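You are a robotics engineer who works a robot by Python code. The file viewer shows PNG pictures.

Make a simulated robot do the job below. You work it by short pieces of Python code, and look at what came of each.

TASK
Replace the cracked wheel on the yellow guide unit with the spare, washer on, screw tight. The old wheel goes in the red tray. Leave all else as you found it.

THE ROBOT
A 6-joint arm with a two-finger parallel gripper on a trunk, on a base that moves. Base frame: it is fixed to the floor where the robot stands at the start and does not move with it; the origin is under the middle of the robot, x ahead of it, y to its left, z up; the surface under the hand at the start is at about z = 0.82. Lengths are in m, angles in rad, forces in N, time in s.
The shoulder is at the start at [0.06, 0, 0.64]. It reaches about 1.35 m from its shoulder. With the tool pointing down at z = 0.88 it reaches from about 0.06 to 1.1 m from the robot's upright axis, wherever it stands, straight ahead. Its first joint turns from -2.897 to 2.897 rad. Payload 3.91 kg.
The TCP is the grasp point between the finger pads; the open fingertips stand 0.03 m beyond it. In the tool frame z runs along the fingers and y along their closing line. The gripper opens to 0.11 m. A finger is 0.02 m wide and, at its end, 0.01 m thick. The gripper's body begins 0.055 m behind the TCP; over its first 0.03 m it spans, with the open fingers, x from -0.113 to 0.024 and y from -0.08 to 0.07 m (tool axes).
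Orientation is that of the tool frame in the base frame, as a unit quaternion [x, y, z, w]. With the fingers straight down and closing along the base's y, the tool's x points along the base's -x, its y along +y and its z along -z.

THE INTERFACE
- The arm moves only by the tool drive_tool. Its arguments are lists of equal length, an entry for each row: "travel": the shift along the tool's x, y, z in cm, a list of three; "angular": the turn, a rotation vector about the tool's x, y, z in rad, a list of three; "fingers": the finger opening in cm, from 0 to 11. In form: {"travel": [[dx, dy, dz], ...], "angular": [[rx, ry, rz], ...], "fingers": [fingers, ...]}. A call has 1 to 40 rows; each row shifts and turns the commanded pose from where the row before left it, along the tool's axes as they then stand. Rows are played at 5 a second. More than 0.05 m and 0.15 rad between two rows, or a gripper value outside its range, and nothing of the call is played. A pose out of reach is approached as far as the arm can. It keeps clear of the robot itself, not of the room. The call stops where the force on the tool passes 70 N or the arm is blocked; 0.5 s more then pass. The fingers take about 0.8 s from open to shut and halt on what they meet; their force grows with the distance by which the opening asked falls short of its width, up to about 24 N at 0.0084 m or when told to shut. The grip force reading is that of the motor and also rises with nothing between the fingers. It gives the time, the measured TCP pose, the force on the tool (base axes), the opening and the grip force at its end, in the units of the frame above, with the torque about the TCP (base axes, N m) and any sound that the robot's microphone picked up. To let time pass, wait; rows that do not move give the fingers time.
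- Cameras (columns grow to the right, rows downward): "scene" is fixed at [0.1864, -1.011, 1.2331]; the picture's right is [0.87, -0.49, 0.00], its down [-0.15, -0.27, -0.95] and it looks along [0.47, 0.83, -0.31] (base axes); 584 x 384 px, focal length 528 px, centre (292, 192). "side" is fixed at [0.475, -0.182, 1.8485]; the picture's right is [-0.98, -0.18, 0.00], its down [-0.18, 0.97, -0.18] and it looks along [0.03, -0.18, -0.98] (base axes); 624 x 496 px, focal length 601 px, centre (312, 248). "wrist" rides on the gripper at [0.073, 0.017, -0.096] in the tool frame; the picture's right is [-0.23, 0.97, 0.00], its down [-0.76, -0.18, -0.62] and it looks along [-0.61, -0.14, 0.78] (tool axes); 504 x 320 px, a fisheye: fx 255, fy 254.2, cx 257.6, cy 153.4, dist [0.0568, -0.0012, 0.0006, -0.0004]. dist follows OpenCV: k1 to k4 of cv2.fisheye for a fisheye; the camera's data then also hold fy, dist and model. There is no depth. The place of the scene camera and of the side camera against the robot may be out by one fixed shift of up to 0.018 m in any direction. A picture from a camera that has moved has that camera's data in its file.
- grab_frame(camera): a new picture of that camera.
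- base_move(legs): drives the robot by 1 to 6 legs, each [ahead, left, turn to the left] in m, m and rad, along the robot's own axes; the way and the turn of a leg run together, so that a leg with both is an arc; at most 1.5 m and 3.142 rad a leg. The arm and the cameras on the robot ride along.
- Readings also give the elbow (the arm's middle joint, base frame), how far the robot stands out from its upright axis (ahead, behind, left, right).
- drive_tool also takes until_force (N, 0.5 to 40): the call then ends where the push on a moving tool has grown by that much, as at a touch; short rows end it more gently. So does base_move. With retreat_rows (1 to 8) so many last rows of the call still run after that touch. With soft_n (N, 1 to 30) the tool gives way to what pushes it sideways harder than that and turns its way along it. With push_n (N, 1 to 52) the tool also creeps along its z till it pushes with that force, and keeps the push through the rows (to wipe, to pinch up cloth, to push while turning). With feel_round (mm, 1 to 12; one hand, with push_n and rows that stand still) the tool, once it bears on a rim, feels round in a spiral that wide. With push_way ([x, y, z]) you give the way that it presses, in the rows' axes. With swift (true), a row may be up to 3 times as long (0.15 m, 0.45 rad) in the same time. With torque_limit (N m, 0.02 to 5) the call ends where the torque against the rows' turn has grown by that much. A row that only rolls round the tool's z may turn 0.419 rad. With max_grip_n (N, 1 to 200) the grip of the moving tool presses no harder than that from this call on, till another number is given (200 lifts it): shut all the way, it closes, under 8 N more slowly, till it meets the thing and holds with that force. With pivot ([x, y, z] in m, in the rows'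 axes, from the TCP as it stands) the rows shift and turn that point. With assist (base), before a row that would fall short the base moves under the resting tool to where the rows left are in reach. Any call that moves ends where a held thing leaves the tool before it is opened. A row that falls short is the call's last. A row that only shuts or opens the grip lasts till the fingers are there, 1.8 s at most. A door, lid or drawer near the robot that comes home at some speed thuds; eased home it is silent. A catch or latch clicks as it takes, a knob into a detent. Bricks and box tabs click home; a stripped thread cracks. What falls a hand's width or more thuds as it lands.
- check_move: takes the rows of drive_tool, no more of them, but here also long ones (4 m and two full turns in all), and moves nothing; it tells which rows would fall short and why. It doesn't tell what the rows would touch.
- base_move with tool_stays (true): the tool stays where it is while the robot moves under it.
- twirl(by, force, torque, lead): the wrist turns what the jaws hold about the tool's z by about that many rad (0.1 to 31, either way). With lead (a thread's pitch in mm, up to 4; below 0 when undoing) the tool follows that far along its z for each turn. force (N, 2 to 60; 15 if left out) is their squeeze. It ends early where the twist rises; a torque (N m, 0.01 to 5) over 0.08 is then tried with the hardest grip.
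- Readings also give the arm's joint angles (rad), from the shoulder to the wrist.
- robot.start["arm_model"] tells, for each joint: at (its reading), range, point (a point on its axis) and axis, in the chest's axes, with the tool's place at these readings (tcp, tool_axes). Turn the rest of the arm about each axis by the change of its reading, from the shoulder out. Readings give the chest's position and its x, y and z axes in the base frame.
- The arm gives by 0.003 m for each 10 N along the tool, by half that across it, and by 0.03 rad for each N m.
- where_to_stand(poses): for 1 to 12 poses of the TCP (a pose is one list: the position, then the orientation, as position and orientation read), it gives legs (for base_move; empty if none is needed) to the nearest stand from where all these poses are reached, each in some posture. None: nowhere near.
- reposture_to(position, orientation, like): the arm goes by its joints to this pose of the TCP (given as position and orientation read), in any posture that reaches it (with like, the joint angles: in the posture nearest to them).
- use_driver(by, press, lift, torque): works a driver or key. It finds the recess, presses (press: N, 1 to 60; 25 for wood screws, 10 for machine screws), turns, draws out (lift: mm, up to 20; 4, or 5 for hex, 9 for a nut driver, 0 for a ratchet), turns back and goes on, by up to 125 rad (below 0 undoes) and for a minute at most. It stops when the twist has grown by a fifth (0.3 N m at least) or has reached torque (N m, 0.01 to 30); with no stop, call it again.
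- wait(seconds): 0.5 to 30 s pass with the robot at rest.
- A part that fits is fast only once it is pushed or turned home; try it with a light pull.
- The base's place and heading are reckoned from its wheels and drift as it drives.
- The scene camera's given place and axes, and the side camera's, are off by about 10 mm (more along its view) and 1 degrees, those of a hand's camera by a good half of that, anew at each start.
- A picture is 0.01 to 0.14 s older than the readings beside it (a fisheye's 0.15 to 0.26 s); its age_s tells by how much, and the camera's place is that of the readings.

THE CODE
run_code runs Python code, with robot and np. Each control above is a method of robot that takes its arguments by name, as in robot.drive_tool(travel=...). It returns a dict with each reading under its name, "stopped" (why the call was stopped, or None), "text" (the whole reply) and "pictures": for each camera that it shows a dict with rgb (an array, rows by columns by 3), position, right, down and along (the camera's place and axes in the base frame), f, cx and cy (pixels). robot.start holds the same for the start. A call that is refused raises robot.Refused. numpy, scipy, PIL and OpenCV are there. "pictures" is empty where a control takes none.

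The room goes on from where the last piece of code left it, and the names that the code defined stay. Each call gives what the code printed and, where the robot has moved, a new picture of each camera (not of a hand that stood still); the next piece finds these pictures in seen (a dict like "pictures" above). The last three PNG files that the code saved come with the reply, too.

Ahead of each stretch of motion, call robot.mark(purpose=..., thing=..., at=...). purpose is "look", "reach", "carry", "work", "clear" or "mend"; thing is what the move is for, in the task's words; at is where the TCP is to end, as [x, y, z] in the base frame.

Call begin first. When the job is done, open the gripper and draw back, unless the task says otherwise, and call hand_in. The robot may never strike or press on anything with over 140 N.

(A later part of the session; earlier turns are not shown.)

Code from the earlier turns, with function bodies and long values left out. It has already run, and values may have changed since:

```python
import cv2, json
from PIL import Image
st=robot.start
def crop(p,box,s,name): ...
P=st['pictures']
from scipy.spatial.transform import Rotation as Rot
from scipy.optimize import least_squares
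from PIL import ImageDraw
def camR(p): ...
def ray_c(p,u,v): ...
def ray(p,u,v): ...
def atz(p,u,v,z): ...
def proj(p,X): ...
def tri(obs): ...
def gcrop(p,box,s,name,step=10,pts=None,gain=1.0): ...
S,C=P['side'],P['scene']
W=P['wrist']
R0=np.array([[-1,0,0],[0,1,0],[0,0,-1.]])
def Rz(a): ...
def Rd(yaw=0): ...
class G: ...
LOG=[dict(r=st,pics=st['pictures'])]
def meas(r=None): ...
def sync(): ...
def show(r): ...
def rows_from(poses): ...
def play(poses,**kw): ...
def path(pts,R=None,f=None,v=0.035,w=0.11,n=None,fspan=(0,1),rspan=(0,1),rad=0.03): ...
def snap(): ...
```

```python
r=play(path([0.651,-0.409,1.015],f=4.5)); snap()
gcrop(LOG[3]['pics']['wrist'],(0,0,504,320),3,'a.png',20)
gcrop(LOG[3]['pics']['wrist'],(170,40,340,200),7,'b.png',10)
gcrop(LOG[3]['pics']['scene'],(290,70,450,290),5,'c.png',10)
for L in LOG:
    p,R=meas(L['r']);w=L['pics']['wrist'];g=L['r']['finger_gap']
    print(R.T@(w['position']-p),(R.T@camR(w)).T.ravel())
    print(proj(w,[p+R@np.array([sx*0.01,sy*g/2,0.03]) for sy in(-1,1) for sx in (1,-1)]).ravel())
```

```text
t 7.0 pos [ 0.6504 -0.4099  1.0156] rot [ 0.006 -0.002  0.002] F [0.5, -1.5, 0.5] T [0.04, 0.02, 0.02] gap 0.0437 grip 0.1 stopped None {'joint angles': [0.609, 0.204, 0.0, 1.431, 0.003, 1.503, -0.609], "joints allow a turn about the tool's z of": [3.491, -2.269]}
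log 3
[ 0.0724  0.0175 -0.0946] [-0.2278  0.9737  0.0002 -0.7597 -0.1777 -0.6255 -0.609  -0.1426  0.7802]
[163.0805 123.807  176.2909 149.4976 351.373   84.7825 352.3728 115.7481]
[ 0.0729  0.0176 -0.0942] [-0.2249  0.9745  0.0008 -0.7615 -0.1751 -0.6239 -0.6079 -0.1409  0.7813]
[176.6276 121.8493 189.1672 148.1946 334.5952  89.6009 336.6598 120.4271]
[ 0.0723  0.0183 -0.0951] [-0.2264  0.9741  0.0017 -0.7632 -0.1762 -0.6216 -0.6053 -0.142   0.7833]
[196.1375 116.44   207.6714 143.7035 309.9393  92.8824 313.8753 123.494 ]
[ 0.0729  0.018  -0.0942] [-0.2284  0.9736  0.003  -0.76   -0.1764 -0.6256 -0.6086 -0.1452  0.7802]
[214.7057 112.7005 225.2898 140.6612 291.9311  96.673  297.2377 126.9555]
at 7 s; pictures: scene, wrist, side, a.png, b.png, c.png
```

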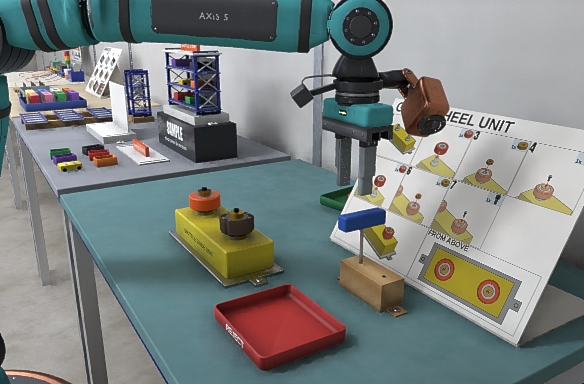

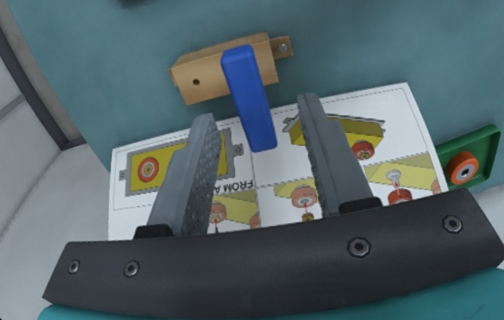

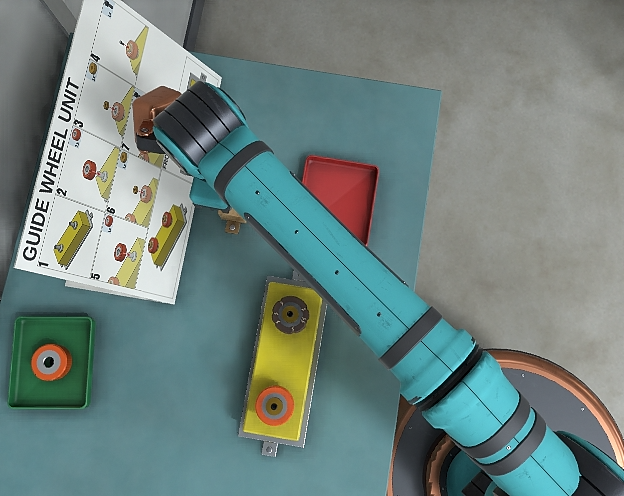

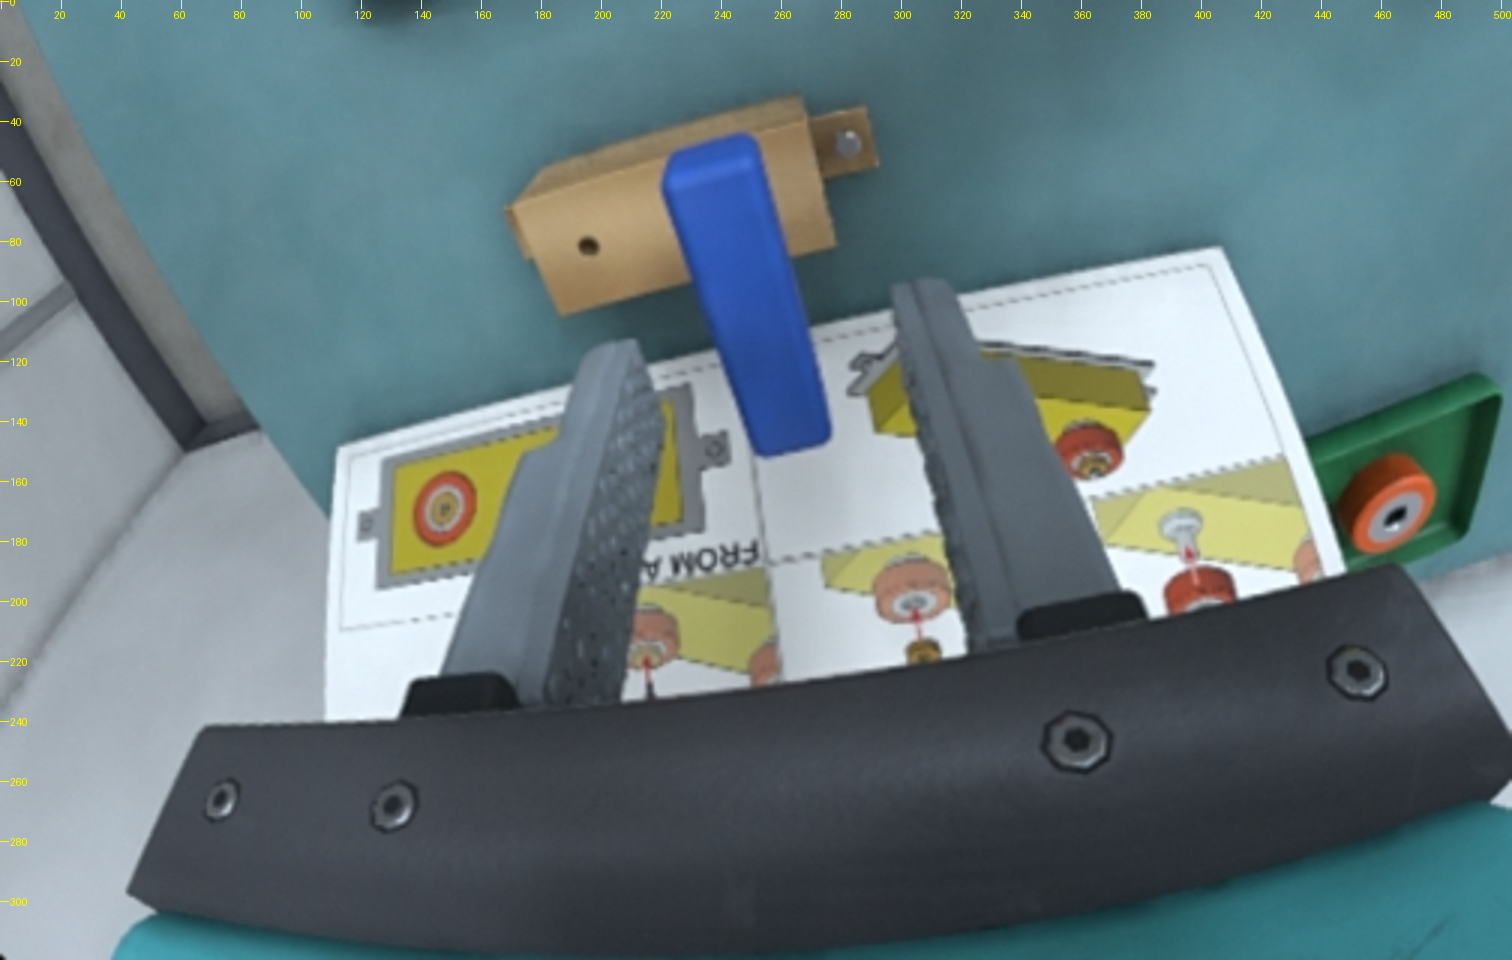

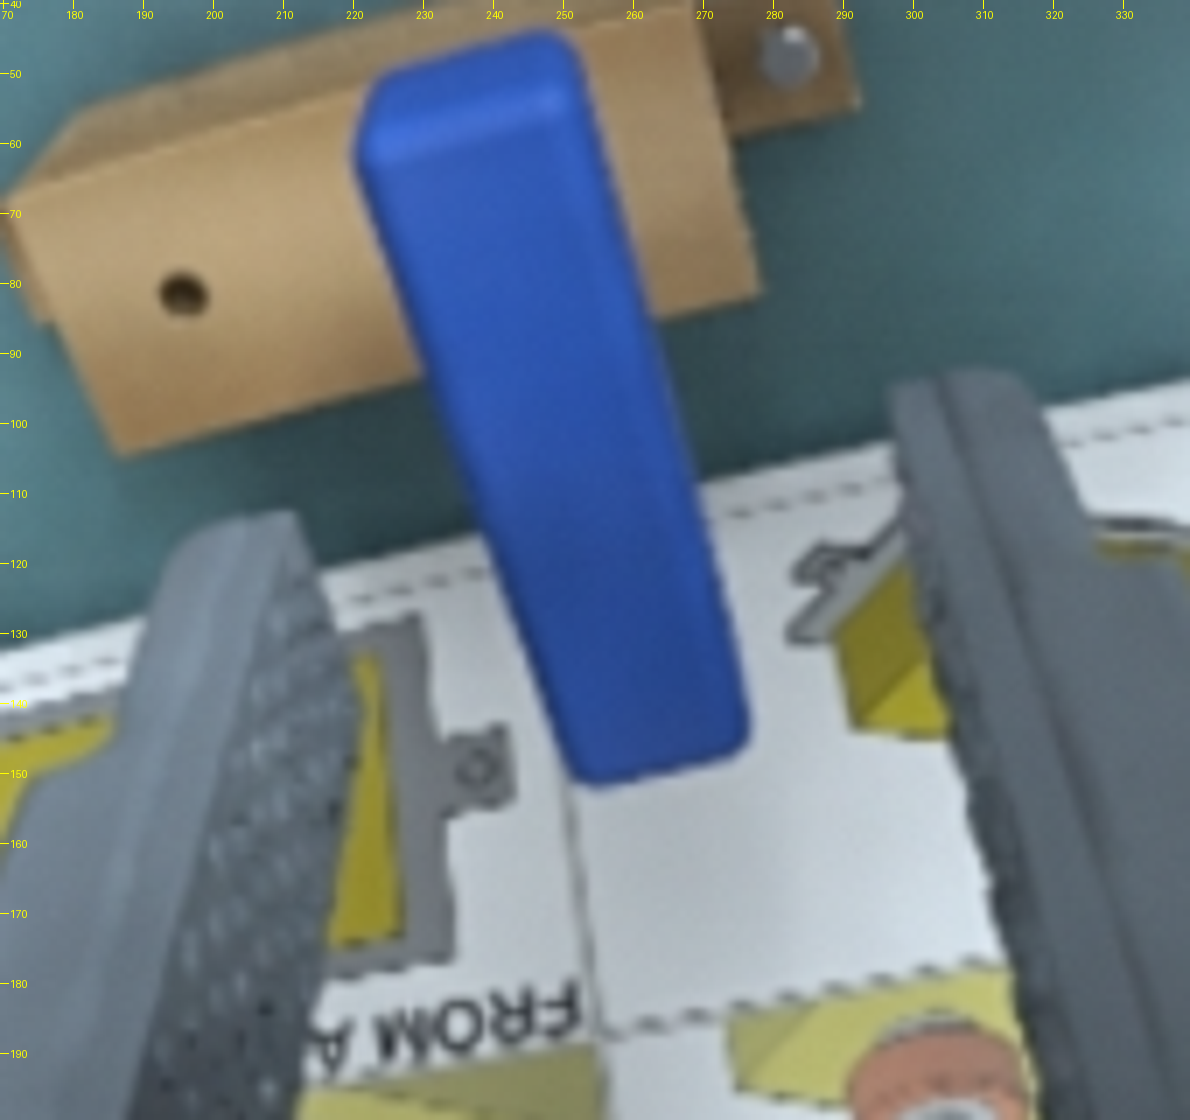

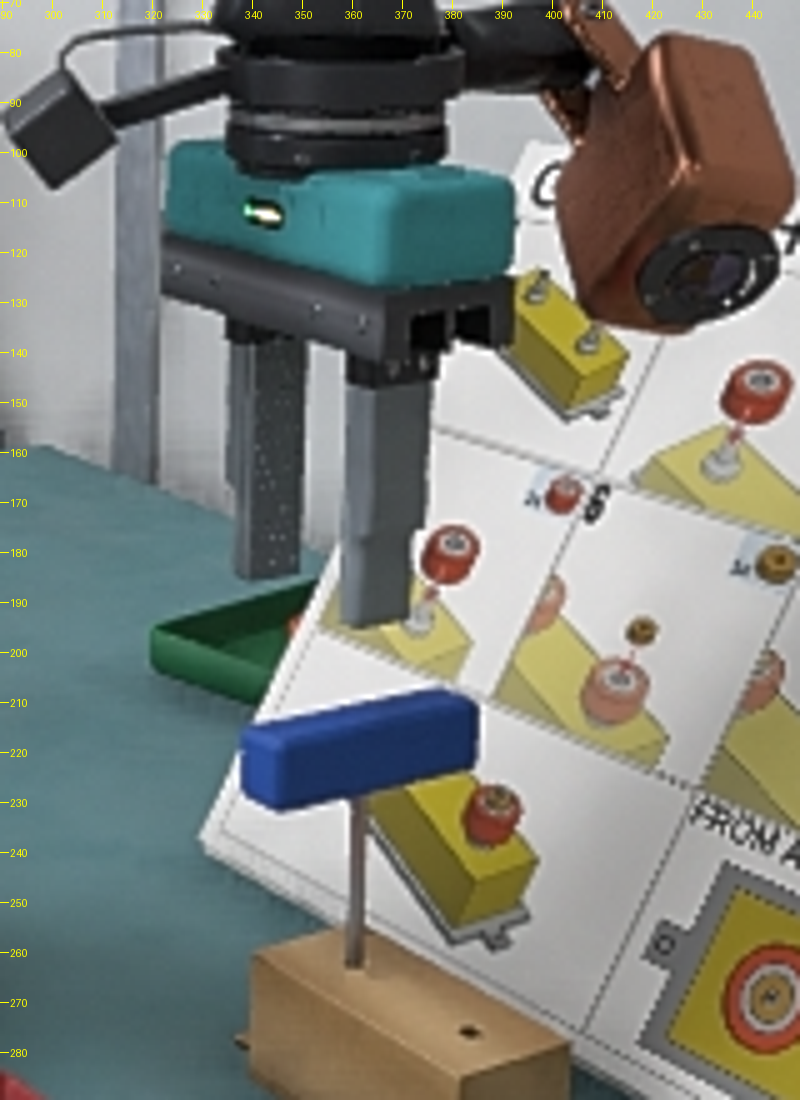

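```python
cps=[[0.6,0.0828,1.048],[0.615,-0.07,1.045],[0.638,-0.29,1.035],[0.651,-0.409,1.015]]
for L,c in zip(LOG,cps):
    w=L['pics']['wrist']; print(w['position']-c,camR(w).T.ravel(), np.array(L['r']['position'])-c)
def mosaic(ims,name,cols=None):
    cols=cols or len(ims); w=max(i.width for i in ims);h=max(i.height for i in ims)
    M=Image.new('RGB',(w*cols,h*(-(-len(ims)//cols))))
    for k,i in enumerate(ims): M.paste(i,((k%cols)*w,(k//cols)*h))
    M.save(name)
Wp=lambda i:LOG[i]['pics']['wrist']; Cp=lambda i:LOG[i]['pics']['scene']; Sp=lambda i:LOG[i]['pics']['side']
gcrop(Wp(1),(0,105,110,220),9,'a.png')
gcrop(Wp(2),(65,55,205,215),7,'b.png')
gcrop(Wp(3),(105,25,300,215),6,'c.png')
```

```text
[-0.072   0.0175  0.0949] [ 0.2278  0.9737 -0.0011  0.7622 -0.1777  0.6225  0.6059 -0.1426 -0.7826] [0. 0. 0.]
[-0.0727  0.0166  0.0947] [ 0.2268  0.974   0.0016  0.7599 -0.1779  0.6251  0.6092 -0.1406 -0.7804] [ 0.0004 -0.001   0.0006]
[-0.0725  0.0167  0.0948] [ 0.2264  0.9741 -0.0022  0.7644 -0.1762  0.6201  0.6037 -0.142  -0.7845] [-0.0004 -0.0016 -0.0004]
[-0.0737  0.0164  0.0948] [ 0.2265  0.9741  0.0033  0.7591 -0.1786  0.6261  0.6104 -0.1393 -0.7798] [-0.0006 -0.0009  0.0006]
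at 7 s; pictures: a.png, b.png, c.png
```

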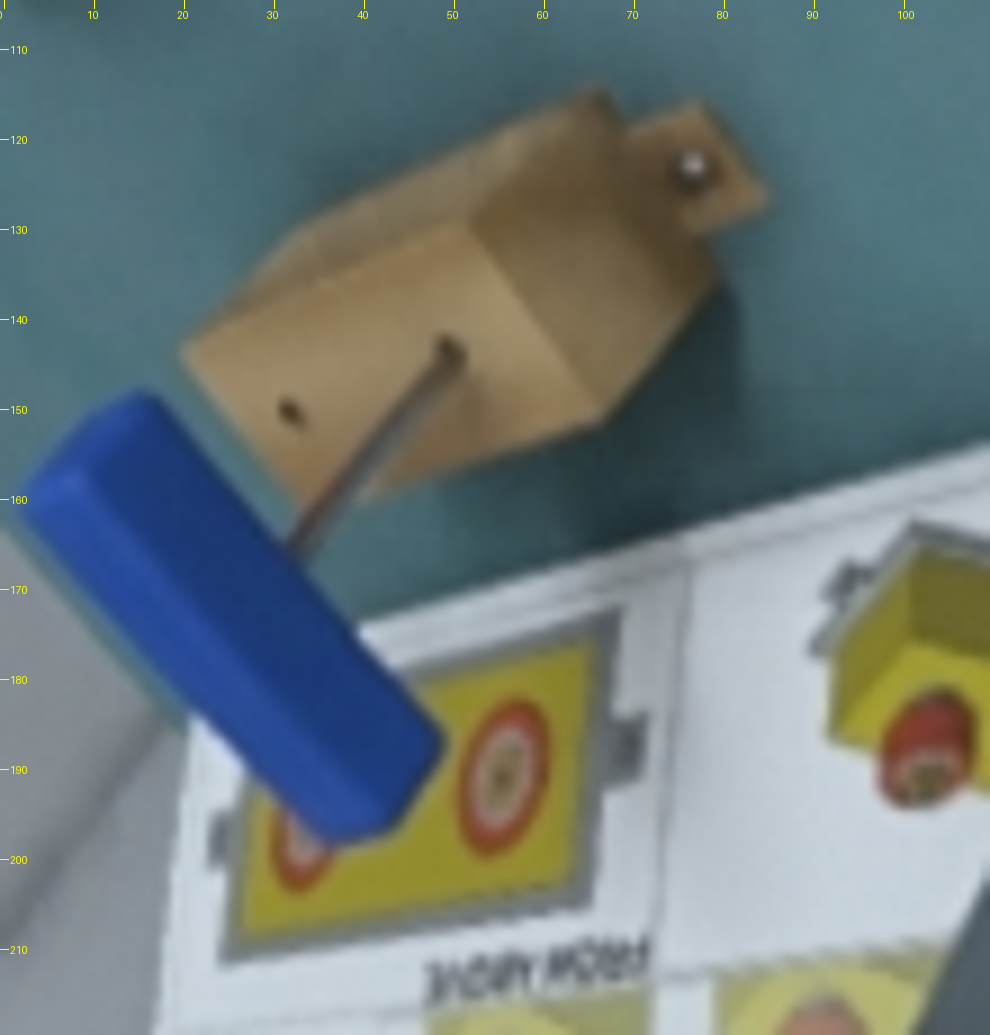

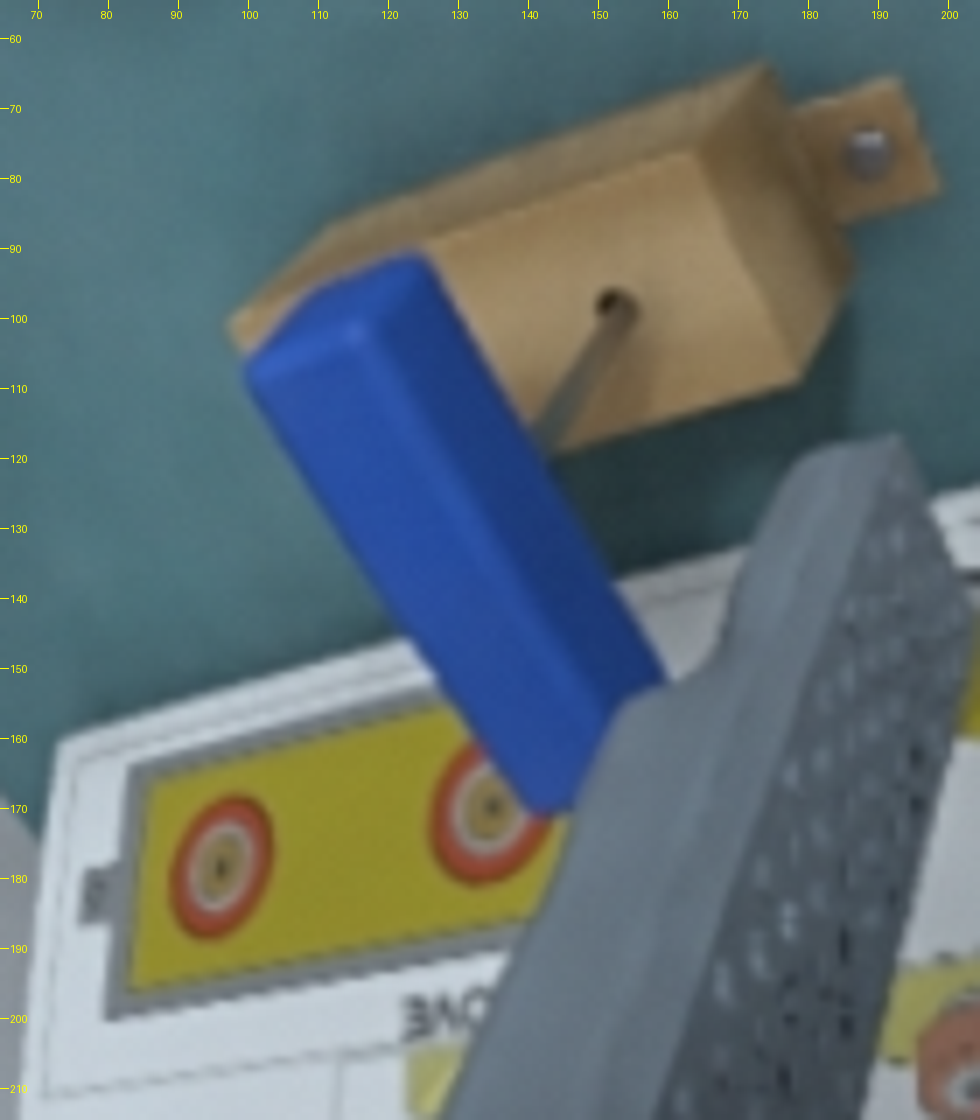

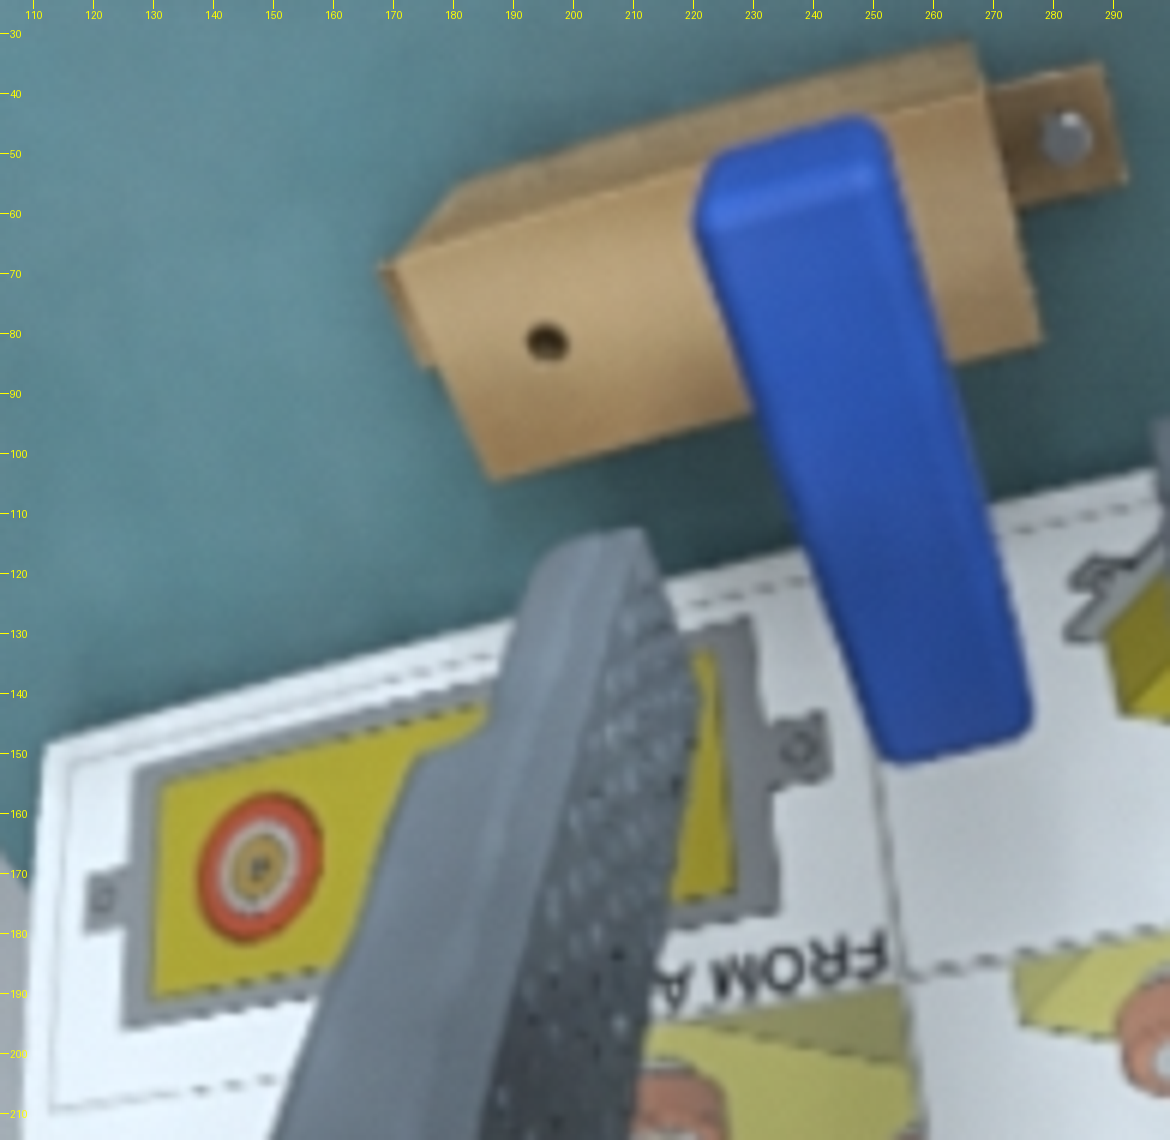

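```python
gcrop(C,(405,235,545,355),8,'a.png')
mosaic([gcrop(S,(155,55,230,185),8,None),gcrop(S,(255,260,335,345),8,None)],'b.png')
mosaic([gcrop(Cp(0),(180,85,230,135),10,None),gcrop(Cp(1),(215,100,265,150),10,None),gcrop(Cp(2),(280,125,330,175),10,None),gcrop(Cp(3),(330,155,380,205),10,None)],'c.png',2)
```

```text
at 7 s; pictures: a.png, b.png, c.png
```

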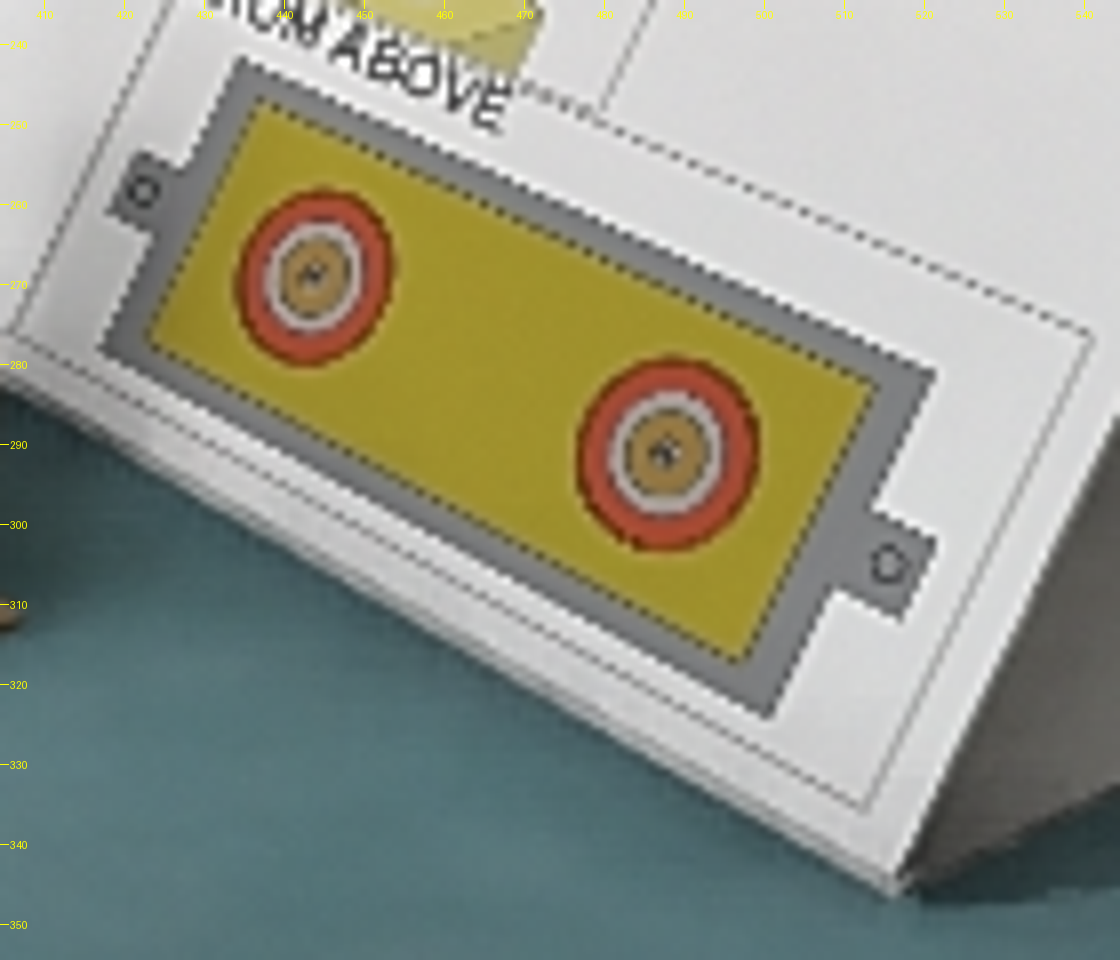

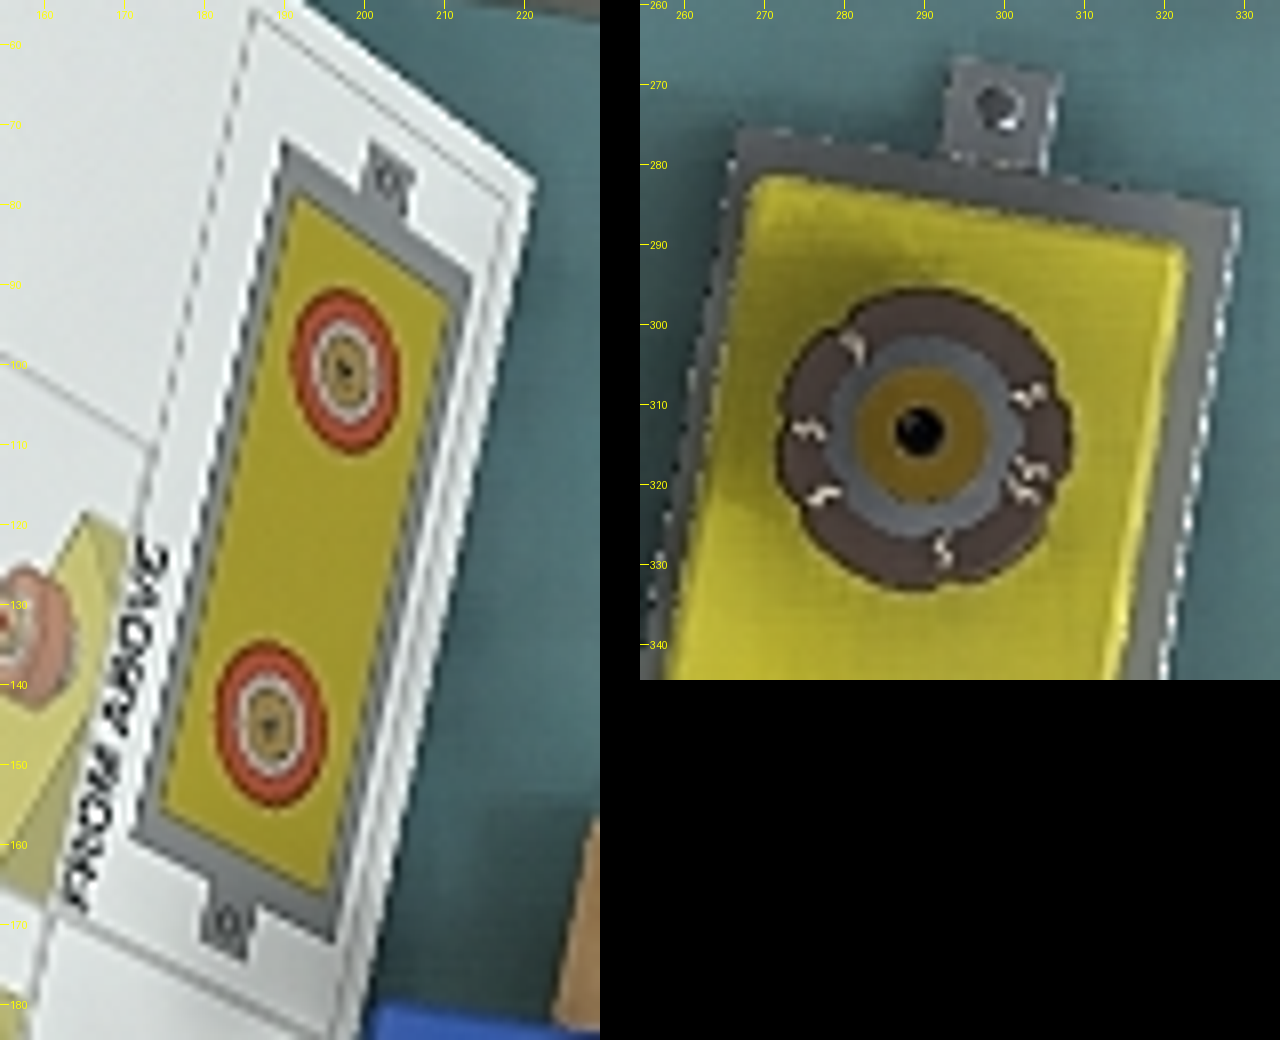

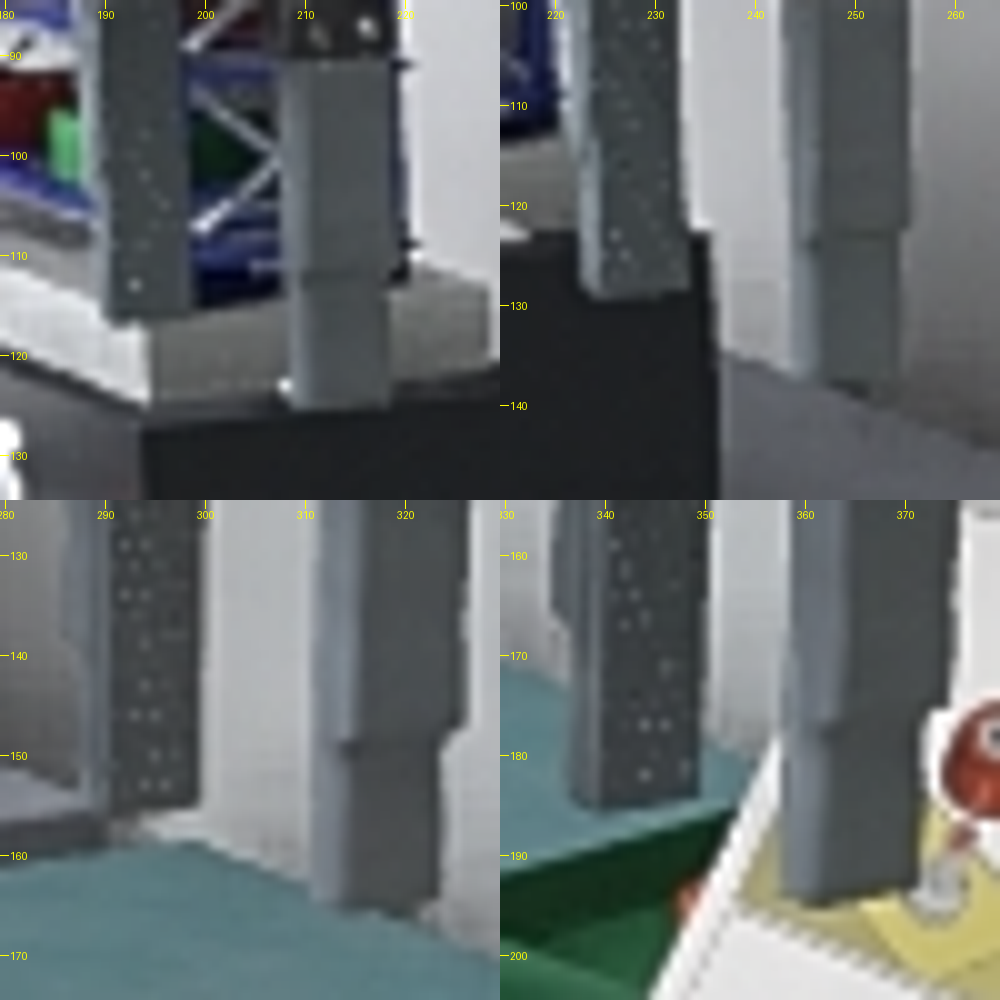

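```python
def orth(M):
    u,s,v=np.linalg.svd(M); return u@v
MT=np.mean([meas(L['r'])[1].T@(L['pics']['wrist']['position']-meas(L['r'])[0]) for L in LOG],0)
MR=orth(np.mean([meas(L['r'])[1].T@camR(L['pics']['wrist']) for L in LOG],0))
def toolpose(i):
    L=LOG[i];p,R=meas(L['r']);w=L['pics']['wrist']
    R2=orth(camR(w))@MR.T; p2=w['position']-R2@MT
    return (p+p2)/2,orth(R+R2)
OBS={ # name: list of (cam, u, v, sigma)
'H2':[('S',238.9,169.9,.3),('C',383.5,275.8,.3),(1,31.9,150.4,.4),(3,195.6,81.5,.3)],
'H1':[('S',232.6,201.2,.6),('C',360.3,262.4,.5),(1,49.7,143.7,.6),(2,152.6,98.3,.5),(0,11.3,164.7,1)],
'bA':[('S',253,161.2,.6),('C',381.3,285.2,.6),(1,19.3,143.5,.6),(2,96.7,101,.6),(3,170.3,68.2,.6)],
'bB':[('S',228.7,156.6,.5),('C',403.6,278,.5),(3,186.5,104.9,.5)],
'bC':[('S',243,217,.7),('C',340,259.8,.5),(1,51.5,129.3,.7),(2,163.3,75.8,.6),(3,268.2,39.3,.7)],
'bD':[('S',217.4,213,.6),(1,66.5,151.3,.6),(2,178.6,109.2,.5),(3,278.4,81.6,.5)],
'bC0':[('C',339.2,285,.8),('S',246.3,222.5,.8),(1,66,114.2,.7),(2,174,63,.6),(3,266.5,31,.6)],
'btab':[('S',231.9,227,.4),(1,76.6,123.5,.5),(2,188.4,76.6,.5),(3,282.2,47.7,.4),(0,31.8,148.2,.7)],
'pw1':[('S',197.6,100.8,.3),('C',487.8,291.1,.3),(2,95.9,178.3,.3),(3,147.6,168.9,.3)],
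'pw2':[('S',188.2,145,.3),('C',443.7,269,.3),(2,134.4,169.9,.4),(1,55.6,190.8,.3),(0,22.3,201,.5)],
'pt1':[('S',203,77,.4),('C',515.4,305,.3),(3,121.7,174.3,.4),(2,78,182.2,.6)],
'pt2':[('S',183,170.2,.4),('C',422.3,258.2,.3),(3,237.7,149,.4)],
'spare':[('S',48.3,361.6,.4),(0,200,223.3,.5),(1,277.2,209.4,.5),(3,464.4,171,.6)],
'sc_old':[('S',289.3,313.3,.3),('C',236,208.2,.5),(1,48.8,34.5,.8)],
'sc_good':[('S',273.5,406,.4),('C',204,187.2,.5),(0,46.8,50,.8)],
'bcorner':[('S',175,304,1),(2,314.7,99,.7),(3,406.3,81.6,.7),('C',329.3,237,1)],
'utab':[('S',299.2,272.8,.4),('C',258.5,279.9,.7)],
}
FO=[('C',0,'R+',190.5,116.7),('C',0,'R-',198.5,116),('C',0,'L+',208.5,124.7),('C',0,'Lo-',218.5,125),
('C',1,'R+',224.3,129.4),('C',1,'R-',233.3,128.6),('C',1,'L+',243.2,137.7),('C',1,'Lo-',254.6,138.2),
('C',2,'R+',290,156),('C',2,'R-',299.5,155.1),('C',2,'L+',310.5,164.3),('C',2,'Lo+',313.7,165.6),('C',2,'Lo-',323.4,164.6),
('C',3,'R+',339.5,185.4),('C',3,'R-',349.4,184.1),('C',3,'L+',357.5,193.6),('C',3,'Lo+',361.6,195.2),('C',3,'Lo-',371.3,193.7),
('W',0,'L+',157.3,125.3),('W',0,'L-',170,151),('W',0,'R+',358.3,84.2),('W',0,'R-',358.5,115),
('W',1,'L+',171.7,121.7),('W',1,'L-',184,148),('W',1,'R+',341,87.7),('W',1,'R-',342.3,118.3),
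('W',2,'L+',192.7,116.6),('W',2,'L-',204,143.5),('W',2,'R+',316.3,91.8),
('W',3,'L+',211.3,112.6),('W',3,'L-',221.4,140),('W',3,'R+',296.3,94.3)]
def mkcam(p,pos,R):
    q=dict(p); q['position']=pos; q['right'],q['down'],q['along']=R.T; return q
rv=lambda x:Rot.from_rotvec(x).as_matrix()
SAMEZ=[['H1','H2','bA','bB','bC','bD'],['sc_old','sc_good']]
def BA(verbose=True):
    names=list(OBS); fr=sorted({o[0] for v in OBS.values() for o in v if not isinstance(o[0],str)}|{f[1] for f in FO})
    tp={i:toolpose(i) for i in fr}; RC,RS=orth(camR(C)),orth(camR(S))
    def unpack(x):
        K={}
        K['mt']=MT+x[0:3];K['mr']=MR@rv(x[3:6])
        K['C']=mkcam(C,C['position']+x[6:9],RC@rv(x[9:12]));K['S']=mkcam(S,S['position']+x[12:15],RS@rv(x[15:18]))
        K['fg']=x[18:22]+[0.01,0,0.03,0.01];K['T']={}
        for k,i in enumerate(fr):
            d=x[22+6*k:28+6*k];p=tp[i][0]+d[:3];R=tp[i][1]@rv(d[3:]);K['T'][i]=(p,R)
            K[i]=mkcam(Wp(i),p+R@K['mt'],R@K['mr'])
        K['X']=dict(zip(names,x[22+6*len(fr):].reshape(-1,3))); return K
    sig=np.r_[[.005]*3,[.01]*3,[.015]*3,[.02]*3,[.015]*3,[.02]*3,.001,.002,.0007,.002,([.0005]*3+[.002]*3)*len(fr)]
    def res(x,lab=False):
        K=unpack(x);r=[x[:len(sig)]/sig];l=[]
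        for n in names:
            for c,u,v,s in OBS[n]:
                e=proj(K[c],K['X'][n])-[u,v]; r.append(e/s); l.append((n,c,e))
        a,g0,tz,th=K['fg']
        for c,i,n,u,v in FO:
            p,R=K['T'][i];g=LOG[i].get('gap',LOG[i]['r']['finger_gap'])
            X=p+R@np.array([a if n[-1]=='+' else -a,(1 if n[0]=='R' else -1)*(g/2+g0+(th if 'o' in n else 0)),tz])
            e=proj(K['C'] if c=='C' else K[i],X)-[u,v]; r.append(e/(.5 if c=='C' else .8)); l.append((n,(c,i),e))
        for grp in SAMEZ:
            z=np.array([K['X'][n][2] for n in grp]); r.append((z-z.mean())/.0002)
        return l if lab else np.concatenate(r)
    c0=lambda c:{'S':S,'C':C}[c] if isinstance(c,str) else Wp(c)
    x0=np.r_[np.zeros(len(sig)),np.concatenate([tri([(c0(c),u,v) for c,u,v,s in OBS[n]])[0] for n in names])]
    s=least_squares(res,x0,x_scale=0.001,loss='soft_l1',f_scale=2)
    K=unpack(s.x);sd=np.sqrt(np.diag(np.linalg.inv(s.jac.T@s.jac)))
    if verbose:
        print('cost',s.cost,len(s.fun)-len(s.x));print('mount',s.x[:6],sd[:6]);print('C',s.x[6:12],'S',s.x[12:18],'fg',K['fg'])
        for k,n in enumerate(names): print(n,K['X'][n],sd[len(sig)+3*k:len(sig)+3*k+3])
        print([(n,c,e.round(1)) for n,c,e in res(s.x,True) if np.abs(e).max()>0.9])
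    return K
for L,g in zip(LOG,[.11,.09,.065,.045]): L['gap']=(g+L['r']['finger_gap'])/2
K=BA()
def wc(i):
    if i in K: return K[i]
    p,R=toolpose(i); return mkcam(Wp(i),p+R@K['mt'],R@K['mr'])
def tpose(i): return K['T'][i] if i in K['T'] else toolpose(i)
for i in range(4): print(K['T'][i][0],Rot.from_matrix(K['T'][i][1]@R0.T).as_rotvec())
```

```text
cost 23.37290941646156 157
mount [-0.0043 -0.0019  0.007  -0.0006  0.0048 -0.0015] [0.0009 0.0004 0.001  0.0062 0.003  0.0022]
C [ 0.0056 -0.0119 -0.0102  0.0055  0.0084  0.0029] S [ 0.0069 -0.0058  0.0002  0.002  -0.0002 -0.0103] fg [0.0094 0.0007 0.0299 0.0098]
H2 [ 0.6636 -0.4756  0.8649] [0.0011 0.0008 0.0011]
H1 [ 0.6621 -0.4204  0.8648] [0.0011 0.0008 0.0011]
bA [ 0.643  -0.4958  0.8648] [0.0011 0.0009 0.0011]
bB [ 0.6861 -0.4948  0.8648] [0.0012 0.0009 0.0011]
bC [ 0.6397 -0.3963  0.8648] [0.001  0.0007 0.0011]
bD [ 0.6836 -0.3952  0.8648] [0.0011 0.0007 0.0011]
bC0 [ 0.64   -0.3967  0.8206] [0.0013 0.0008 0.0015]
btab [ 0.6611 -0.3836  0.8247] [0.0013 0.0008 0.0015]
pw1 [ 0.7616 -0.5843  0.8641] [0.0013 0.0011 0.0015]
pw2 [ 0.7592 -0.5024  0.8642] [0.0012 0.0009 0.0015]
pt1 [ 0.7623 -0.6295  0.8643] [0.0014 0.0012 0.0016]
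pt2 [ 0.7573 -0.4572  0.8643] [0.0012 0.0008 0.0015]
spare [ 0.9034 -0.1006  0.8458] [0.0017 0.001  0.0025]
sc_old [ 0.5277 -0.2489  0.9259] [0.0009 0.0009 0.0012]
sc_good [ 0.5236 -0.1095  0.9259] [0.0009 0.001  0.0012]
bcorner [ 0.7276 -0.2341  0.8264] [0.0016 0.0012 0.0022]
utab [ 0.5297 -0.3268  0.8263] [0.0014 0.001  0.0017]
[]
[0.6003 0.0826 1.0481] [0.0008 0.0023 0.    ]
[ 0.6151 -0.0713  1.0451] [ 0.0011 -0.0017 -0.0003]
[ 0.6375 -0.2906  1.0353] [ 0.0017  0.0043 -0.0003]
[ 0.6504 -0.4103  1.0153] [ 0.0047 -0.0027  0.0004]
at 7 s; pictures: none, as the robot has not moved
```

```python
from scipy import ndimage as ni
def contour_sub(rgb,mask,skip=None,step=1):
    cs,_=cv2.findContours(mask.astype(np.uint8),cv2.RETR_EXTERNAL,cv2.CHAIN_APPROX_NONE); c=max(cs,key=len)[:,0].astype(float)
    c=np.c_[ni.gaussian_filter1d(c[:,0],1.5,mode='wrap'),ni.gaussian_filter1d(c[:,1],1.5,mode='wrap')]
    t=np.roll(c,-2,0)-np.roll(c,2,0);t/=np.linalg.norm(t,axis=1)[:,None]+1e-9;n=np.c_[t[:,1],-t[:,0]]
    s=np.arange(-2.5,2.51,.1);out=[];f=[ni.spline_filter(ni.gaussian_filter(rgb[...,k].astype(float),.5)) for k in range(3)]
    for q,m in list(zip(c,n))[::step]:
        if skip and skip(*q): continue
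        pp=q+s[:,None]*m; pr=np.array([ni.map_coordinates(f[k],[pp[:,1],pp[:,0]],order=3,prefilter=False,mode='nearest') for k in range(3)])
        g=np.linalg.norm(np.gradient(pr,axis=1),axis=0);j=g.argmax()
        if 2<j<len(s)-3: out.append(pp[j])
    return np.array(out)
def blue(rgb,box):
    a=rgb.astype(int);m=(a[...,2]-a[...,1]>28)&(a[...,2]-a[...,0]>40);M=np.zeros_like(m);M[box[1]:box[3],box[0]:box[2]]=1;return m&M
views=[(K[3],contour_sub(Wp(3)['rgb'],blue(Wp(3)['rgb'],(200,30,300,170)),step=2)),
(K[2],contour_sub(Wp(2)['rgb'],blue(Wp(2)['rgb'],(90,80,170,180)),lambda u,v:u>144 and v>149,step=2)),
(K[1],contour_sub(Wp(1)['rgb'],blue(Wp(1)['rgb'],(0,140,60,205)),step=2)),
(K['C'],contour_sub(C['rgb'],blue(C['rgb'],(330,200,390,240)))),(K['S'],contour_sub(S['rgb'],blue(S['rgb'],(195,170,260,210))))]
rays=[(cam['position'],np.array([ray(cam,*q)[1] for q in c]),cam['f']) for cam,c in views]
def boxres(x,rays):
    R=rv(x[3:6]);h=x[6:9]-x[9];out=[]
    for o,D,f in rays:
        o2=R.T@(o-x[:3]);D2=D@R;t0=-(D2@o2);lo,hi=t0-.06,t0+.06
        def sd(t):
            q=np.abs(o2+D2*t[:,None])-h;return np.linalg.norm(np.maximum(q,0),axis=1)+np.minimum(q.max(1),0)-x[9]
        for _ in range(45):
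            a,b=lo+(hi-lo)/3,hi-(hi-lo)/3;m=sd(a)<sd(b);hi=np.where(m,b,hi);lo=np.where(m,lo,a)
        out.append(sd(lo)/lo*f)
    return out
s=least_squares(lambda x:np.concatenate(boxres(x,rays)),[.663,-.419,.938,0,0,.02,.0375,.009,.011,.003],x_scale=[.001]*3+[.02]*3+[.001]*4,loss='soft_l1',f_scale=.5,diff_step=None)
print(s.x,[np.sqrt(np.mean(e**2)).round(2) for e in boxres(s.x,rays)]); KEY=s.x.copy()
ax=rv(KEY[3:6])[:,2]; print('shaft at block top',KEY[:3]+ax*(0.8648-KEY[2])/ax[2])
# shaft in the scene picture
g=C['rgb'].astype(float).mean(2)
for v in (240,244,248,252):
    row=g[v,354:368];bg=np.linspace(row[:2].mean(),row[-2:].mean(),len(row));w=np.clip(bg-row,0,None)**1;u=354+(w*np.arange(len(row))).sum()/w.sum()
    o,d=ray(K['C'],u,v);print(v,round(u,2),o+d*(-0.4198-o[1])/d[1])
gcrop(C,(325,200,415,290),10,'a.png',pts=np.r_[views[3][1],proj(K['C'],[KEY[:3]-ax*t for t in np.linspace(0,.073,12)])])
```

```text
[ 0.6641 -0.4172  0.9357 -0.0345  0.0189  0.0287  0.0399  0.0108  0.0118  0.0038] [np.float64(0.37), np.float64(0.27), np.float64(0.91), np.float64(0.18), np.float64(0.76)]
shaft at block top [ 0.6628 -0.4196  0.8648]
240 361.89 [ 0.6638 -0.4198  0.9021]
244 361.03 [ 0.6624 -0.4198  0.8957]
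248 360.6 [ 0.6619 -0.4198  0.889 ]
252 360.65 [ 0.6624 -0.4198  0.8821]
at 7 s; pictures: a.png
```

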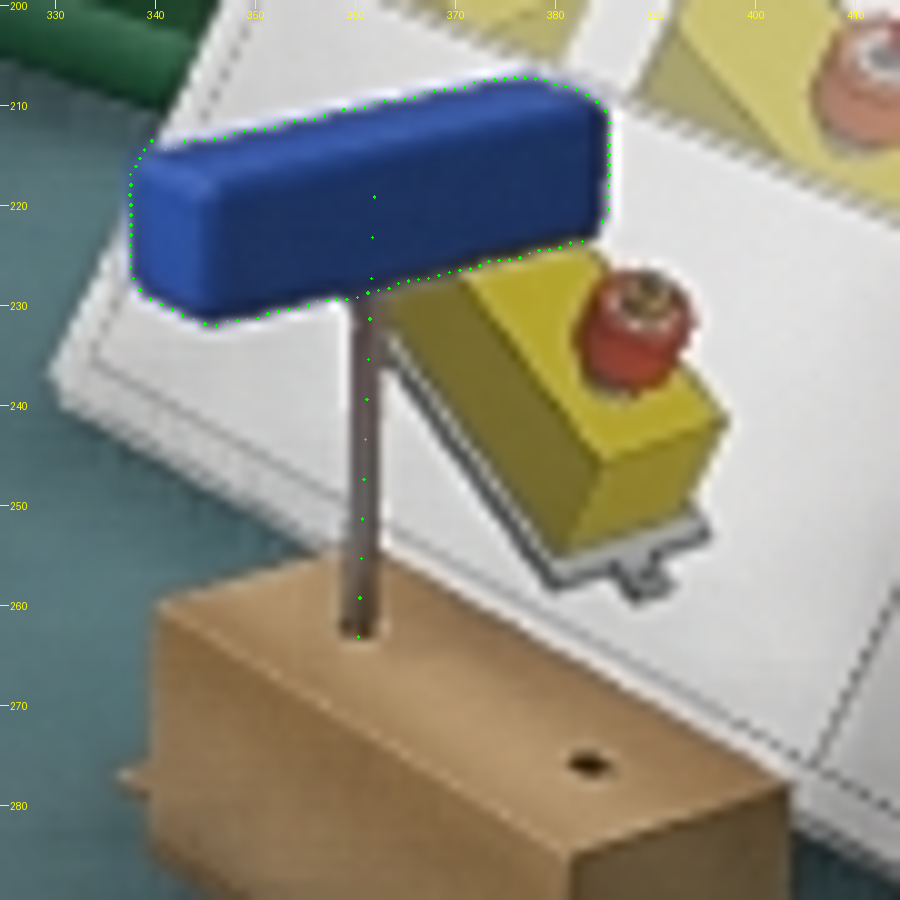

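```python
G.cp=G.cp+[-0.0002,-0.0008,0.0002]
Rk=rv([-0.005,0.018,0.027])@R0
pk=np.array([0.6640,-0.4199,0.9357])
robot.mark(purpose='reach',thing='hex key',at=pk.tolist())
r=play(path([pk+[0.001,0,0.05],pk],R=Rk,rspan=(0,.6),v=0.02))
r=play([(G.cp,G.cR,0)]*3); snap()
gcrop(Cp(-1),(320,160,420,290),8,'a.png')
```

```text
t 9.2 pos [ 0.6646 -0.42    0.9349] rot [-0.008  0.016  0.028] F [-0.1, -0.7, 0.8] T [-0.02, 0.0, -0.03] gap 0.0437 grip 0.0 stopped None {'joint angles': [0.602, 0.243, 0.0, 1.522, -0.016, 1.381, -0.628], "joints allow a turn about the tool's z of": [3.491, -2.269]}
t 10.1 pos [ 0.6657 -0.4204  0.9357] rot [-0.006  0.018  0.03 ] F [0.1, -0.1, -0.2] T [-0.02, 0.0, 0.03] gap 0.0212 grip 24.1 stopped None {'mean force': [-0.06, 0.2, 0.3], 'joint angles': [0.604, 0.244, 0.0, 1.52, -0.014, 1.384, -0.63], "joints allow a turn about the tool's z of": [3.491, -2.269]}
log 4
at 10 s; pictures: scene, wrist, side, a.png
```

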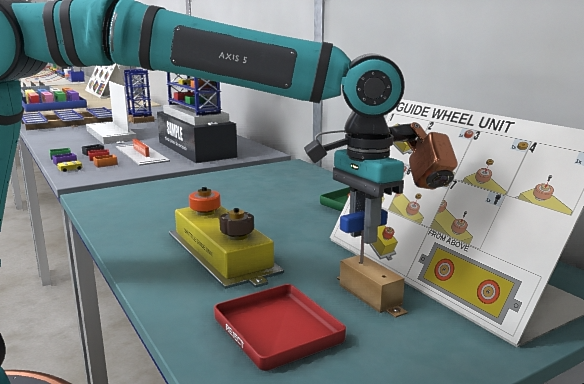

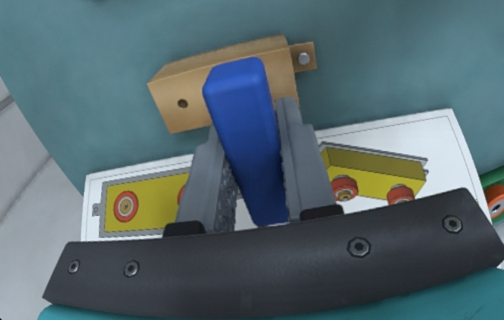

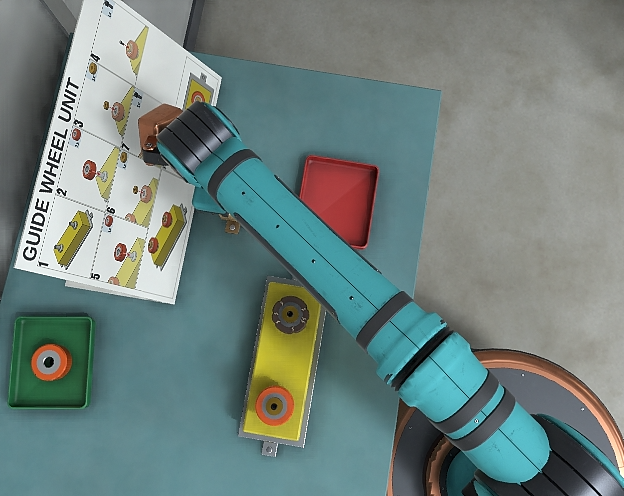

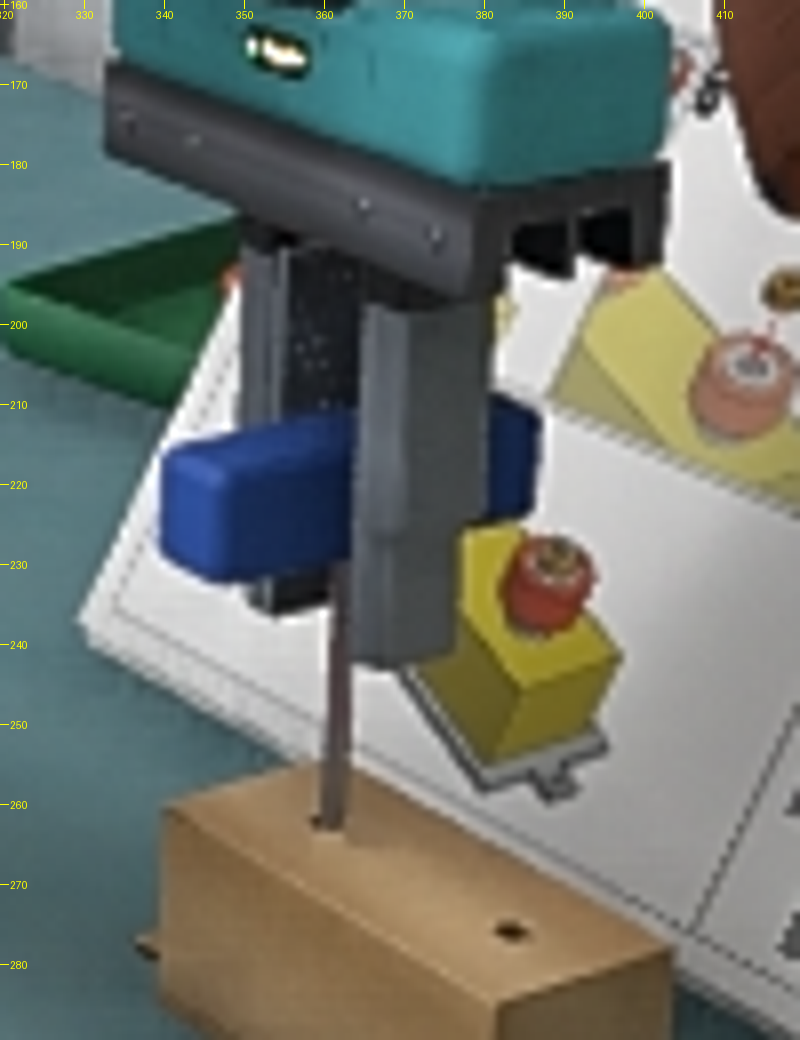

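```python
KP,KR=G.cp.copy(),G.cR.copy()
robot.mark(purpose='carry',thing='hex key',at=[0.528,-0.249,1.04])
up=-G.cR[:,2]
r=play(path([G.cp+up*0.10,[0.553,-0.283,1.065]],R=Rd(0.027),rspan=(.3,1),rad=0.045,v=0.03)); snap()
gcrop(Cp(-1),(215,110,315,245),8,'a.png')
gcrop(Wp(-1),(180,0,420,160),5,'b.png')
```

```text
t 12.3 pos [ 0.5865 -0.3229  1.0562] rot [-0.004  0.004  0.028] F [1.2, 0.1, 0.6] T [-0.02, 0.01, -0.02] gap 0.0002 grip 17.0 stopped stopped in row 9: the held thing left the tool; the commanded pose is now the measured one {'joint angles': [0.55, 0.033, 0.0, 1.562, -0.005, 1.546, -0.578], "joints allow a turn about the tool's z of": [3.491, -2.443], 'heard': 'thud', 'stopped in row 9': 'the held thing left the tool; the commanded pose is now the measured one'}
log 5
at 12 s; pictures: scene, wrist, side, a.png, b.png
```

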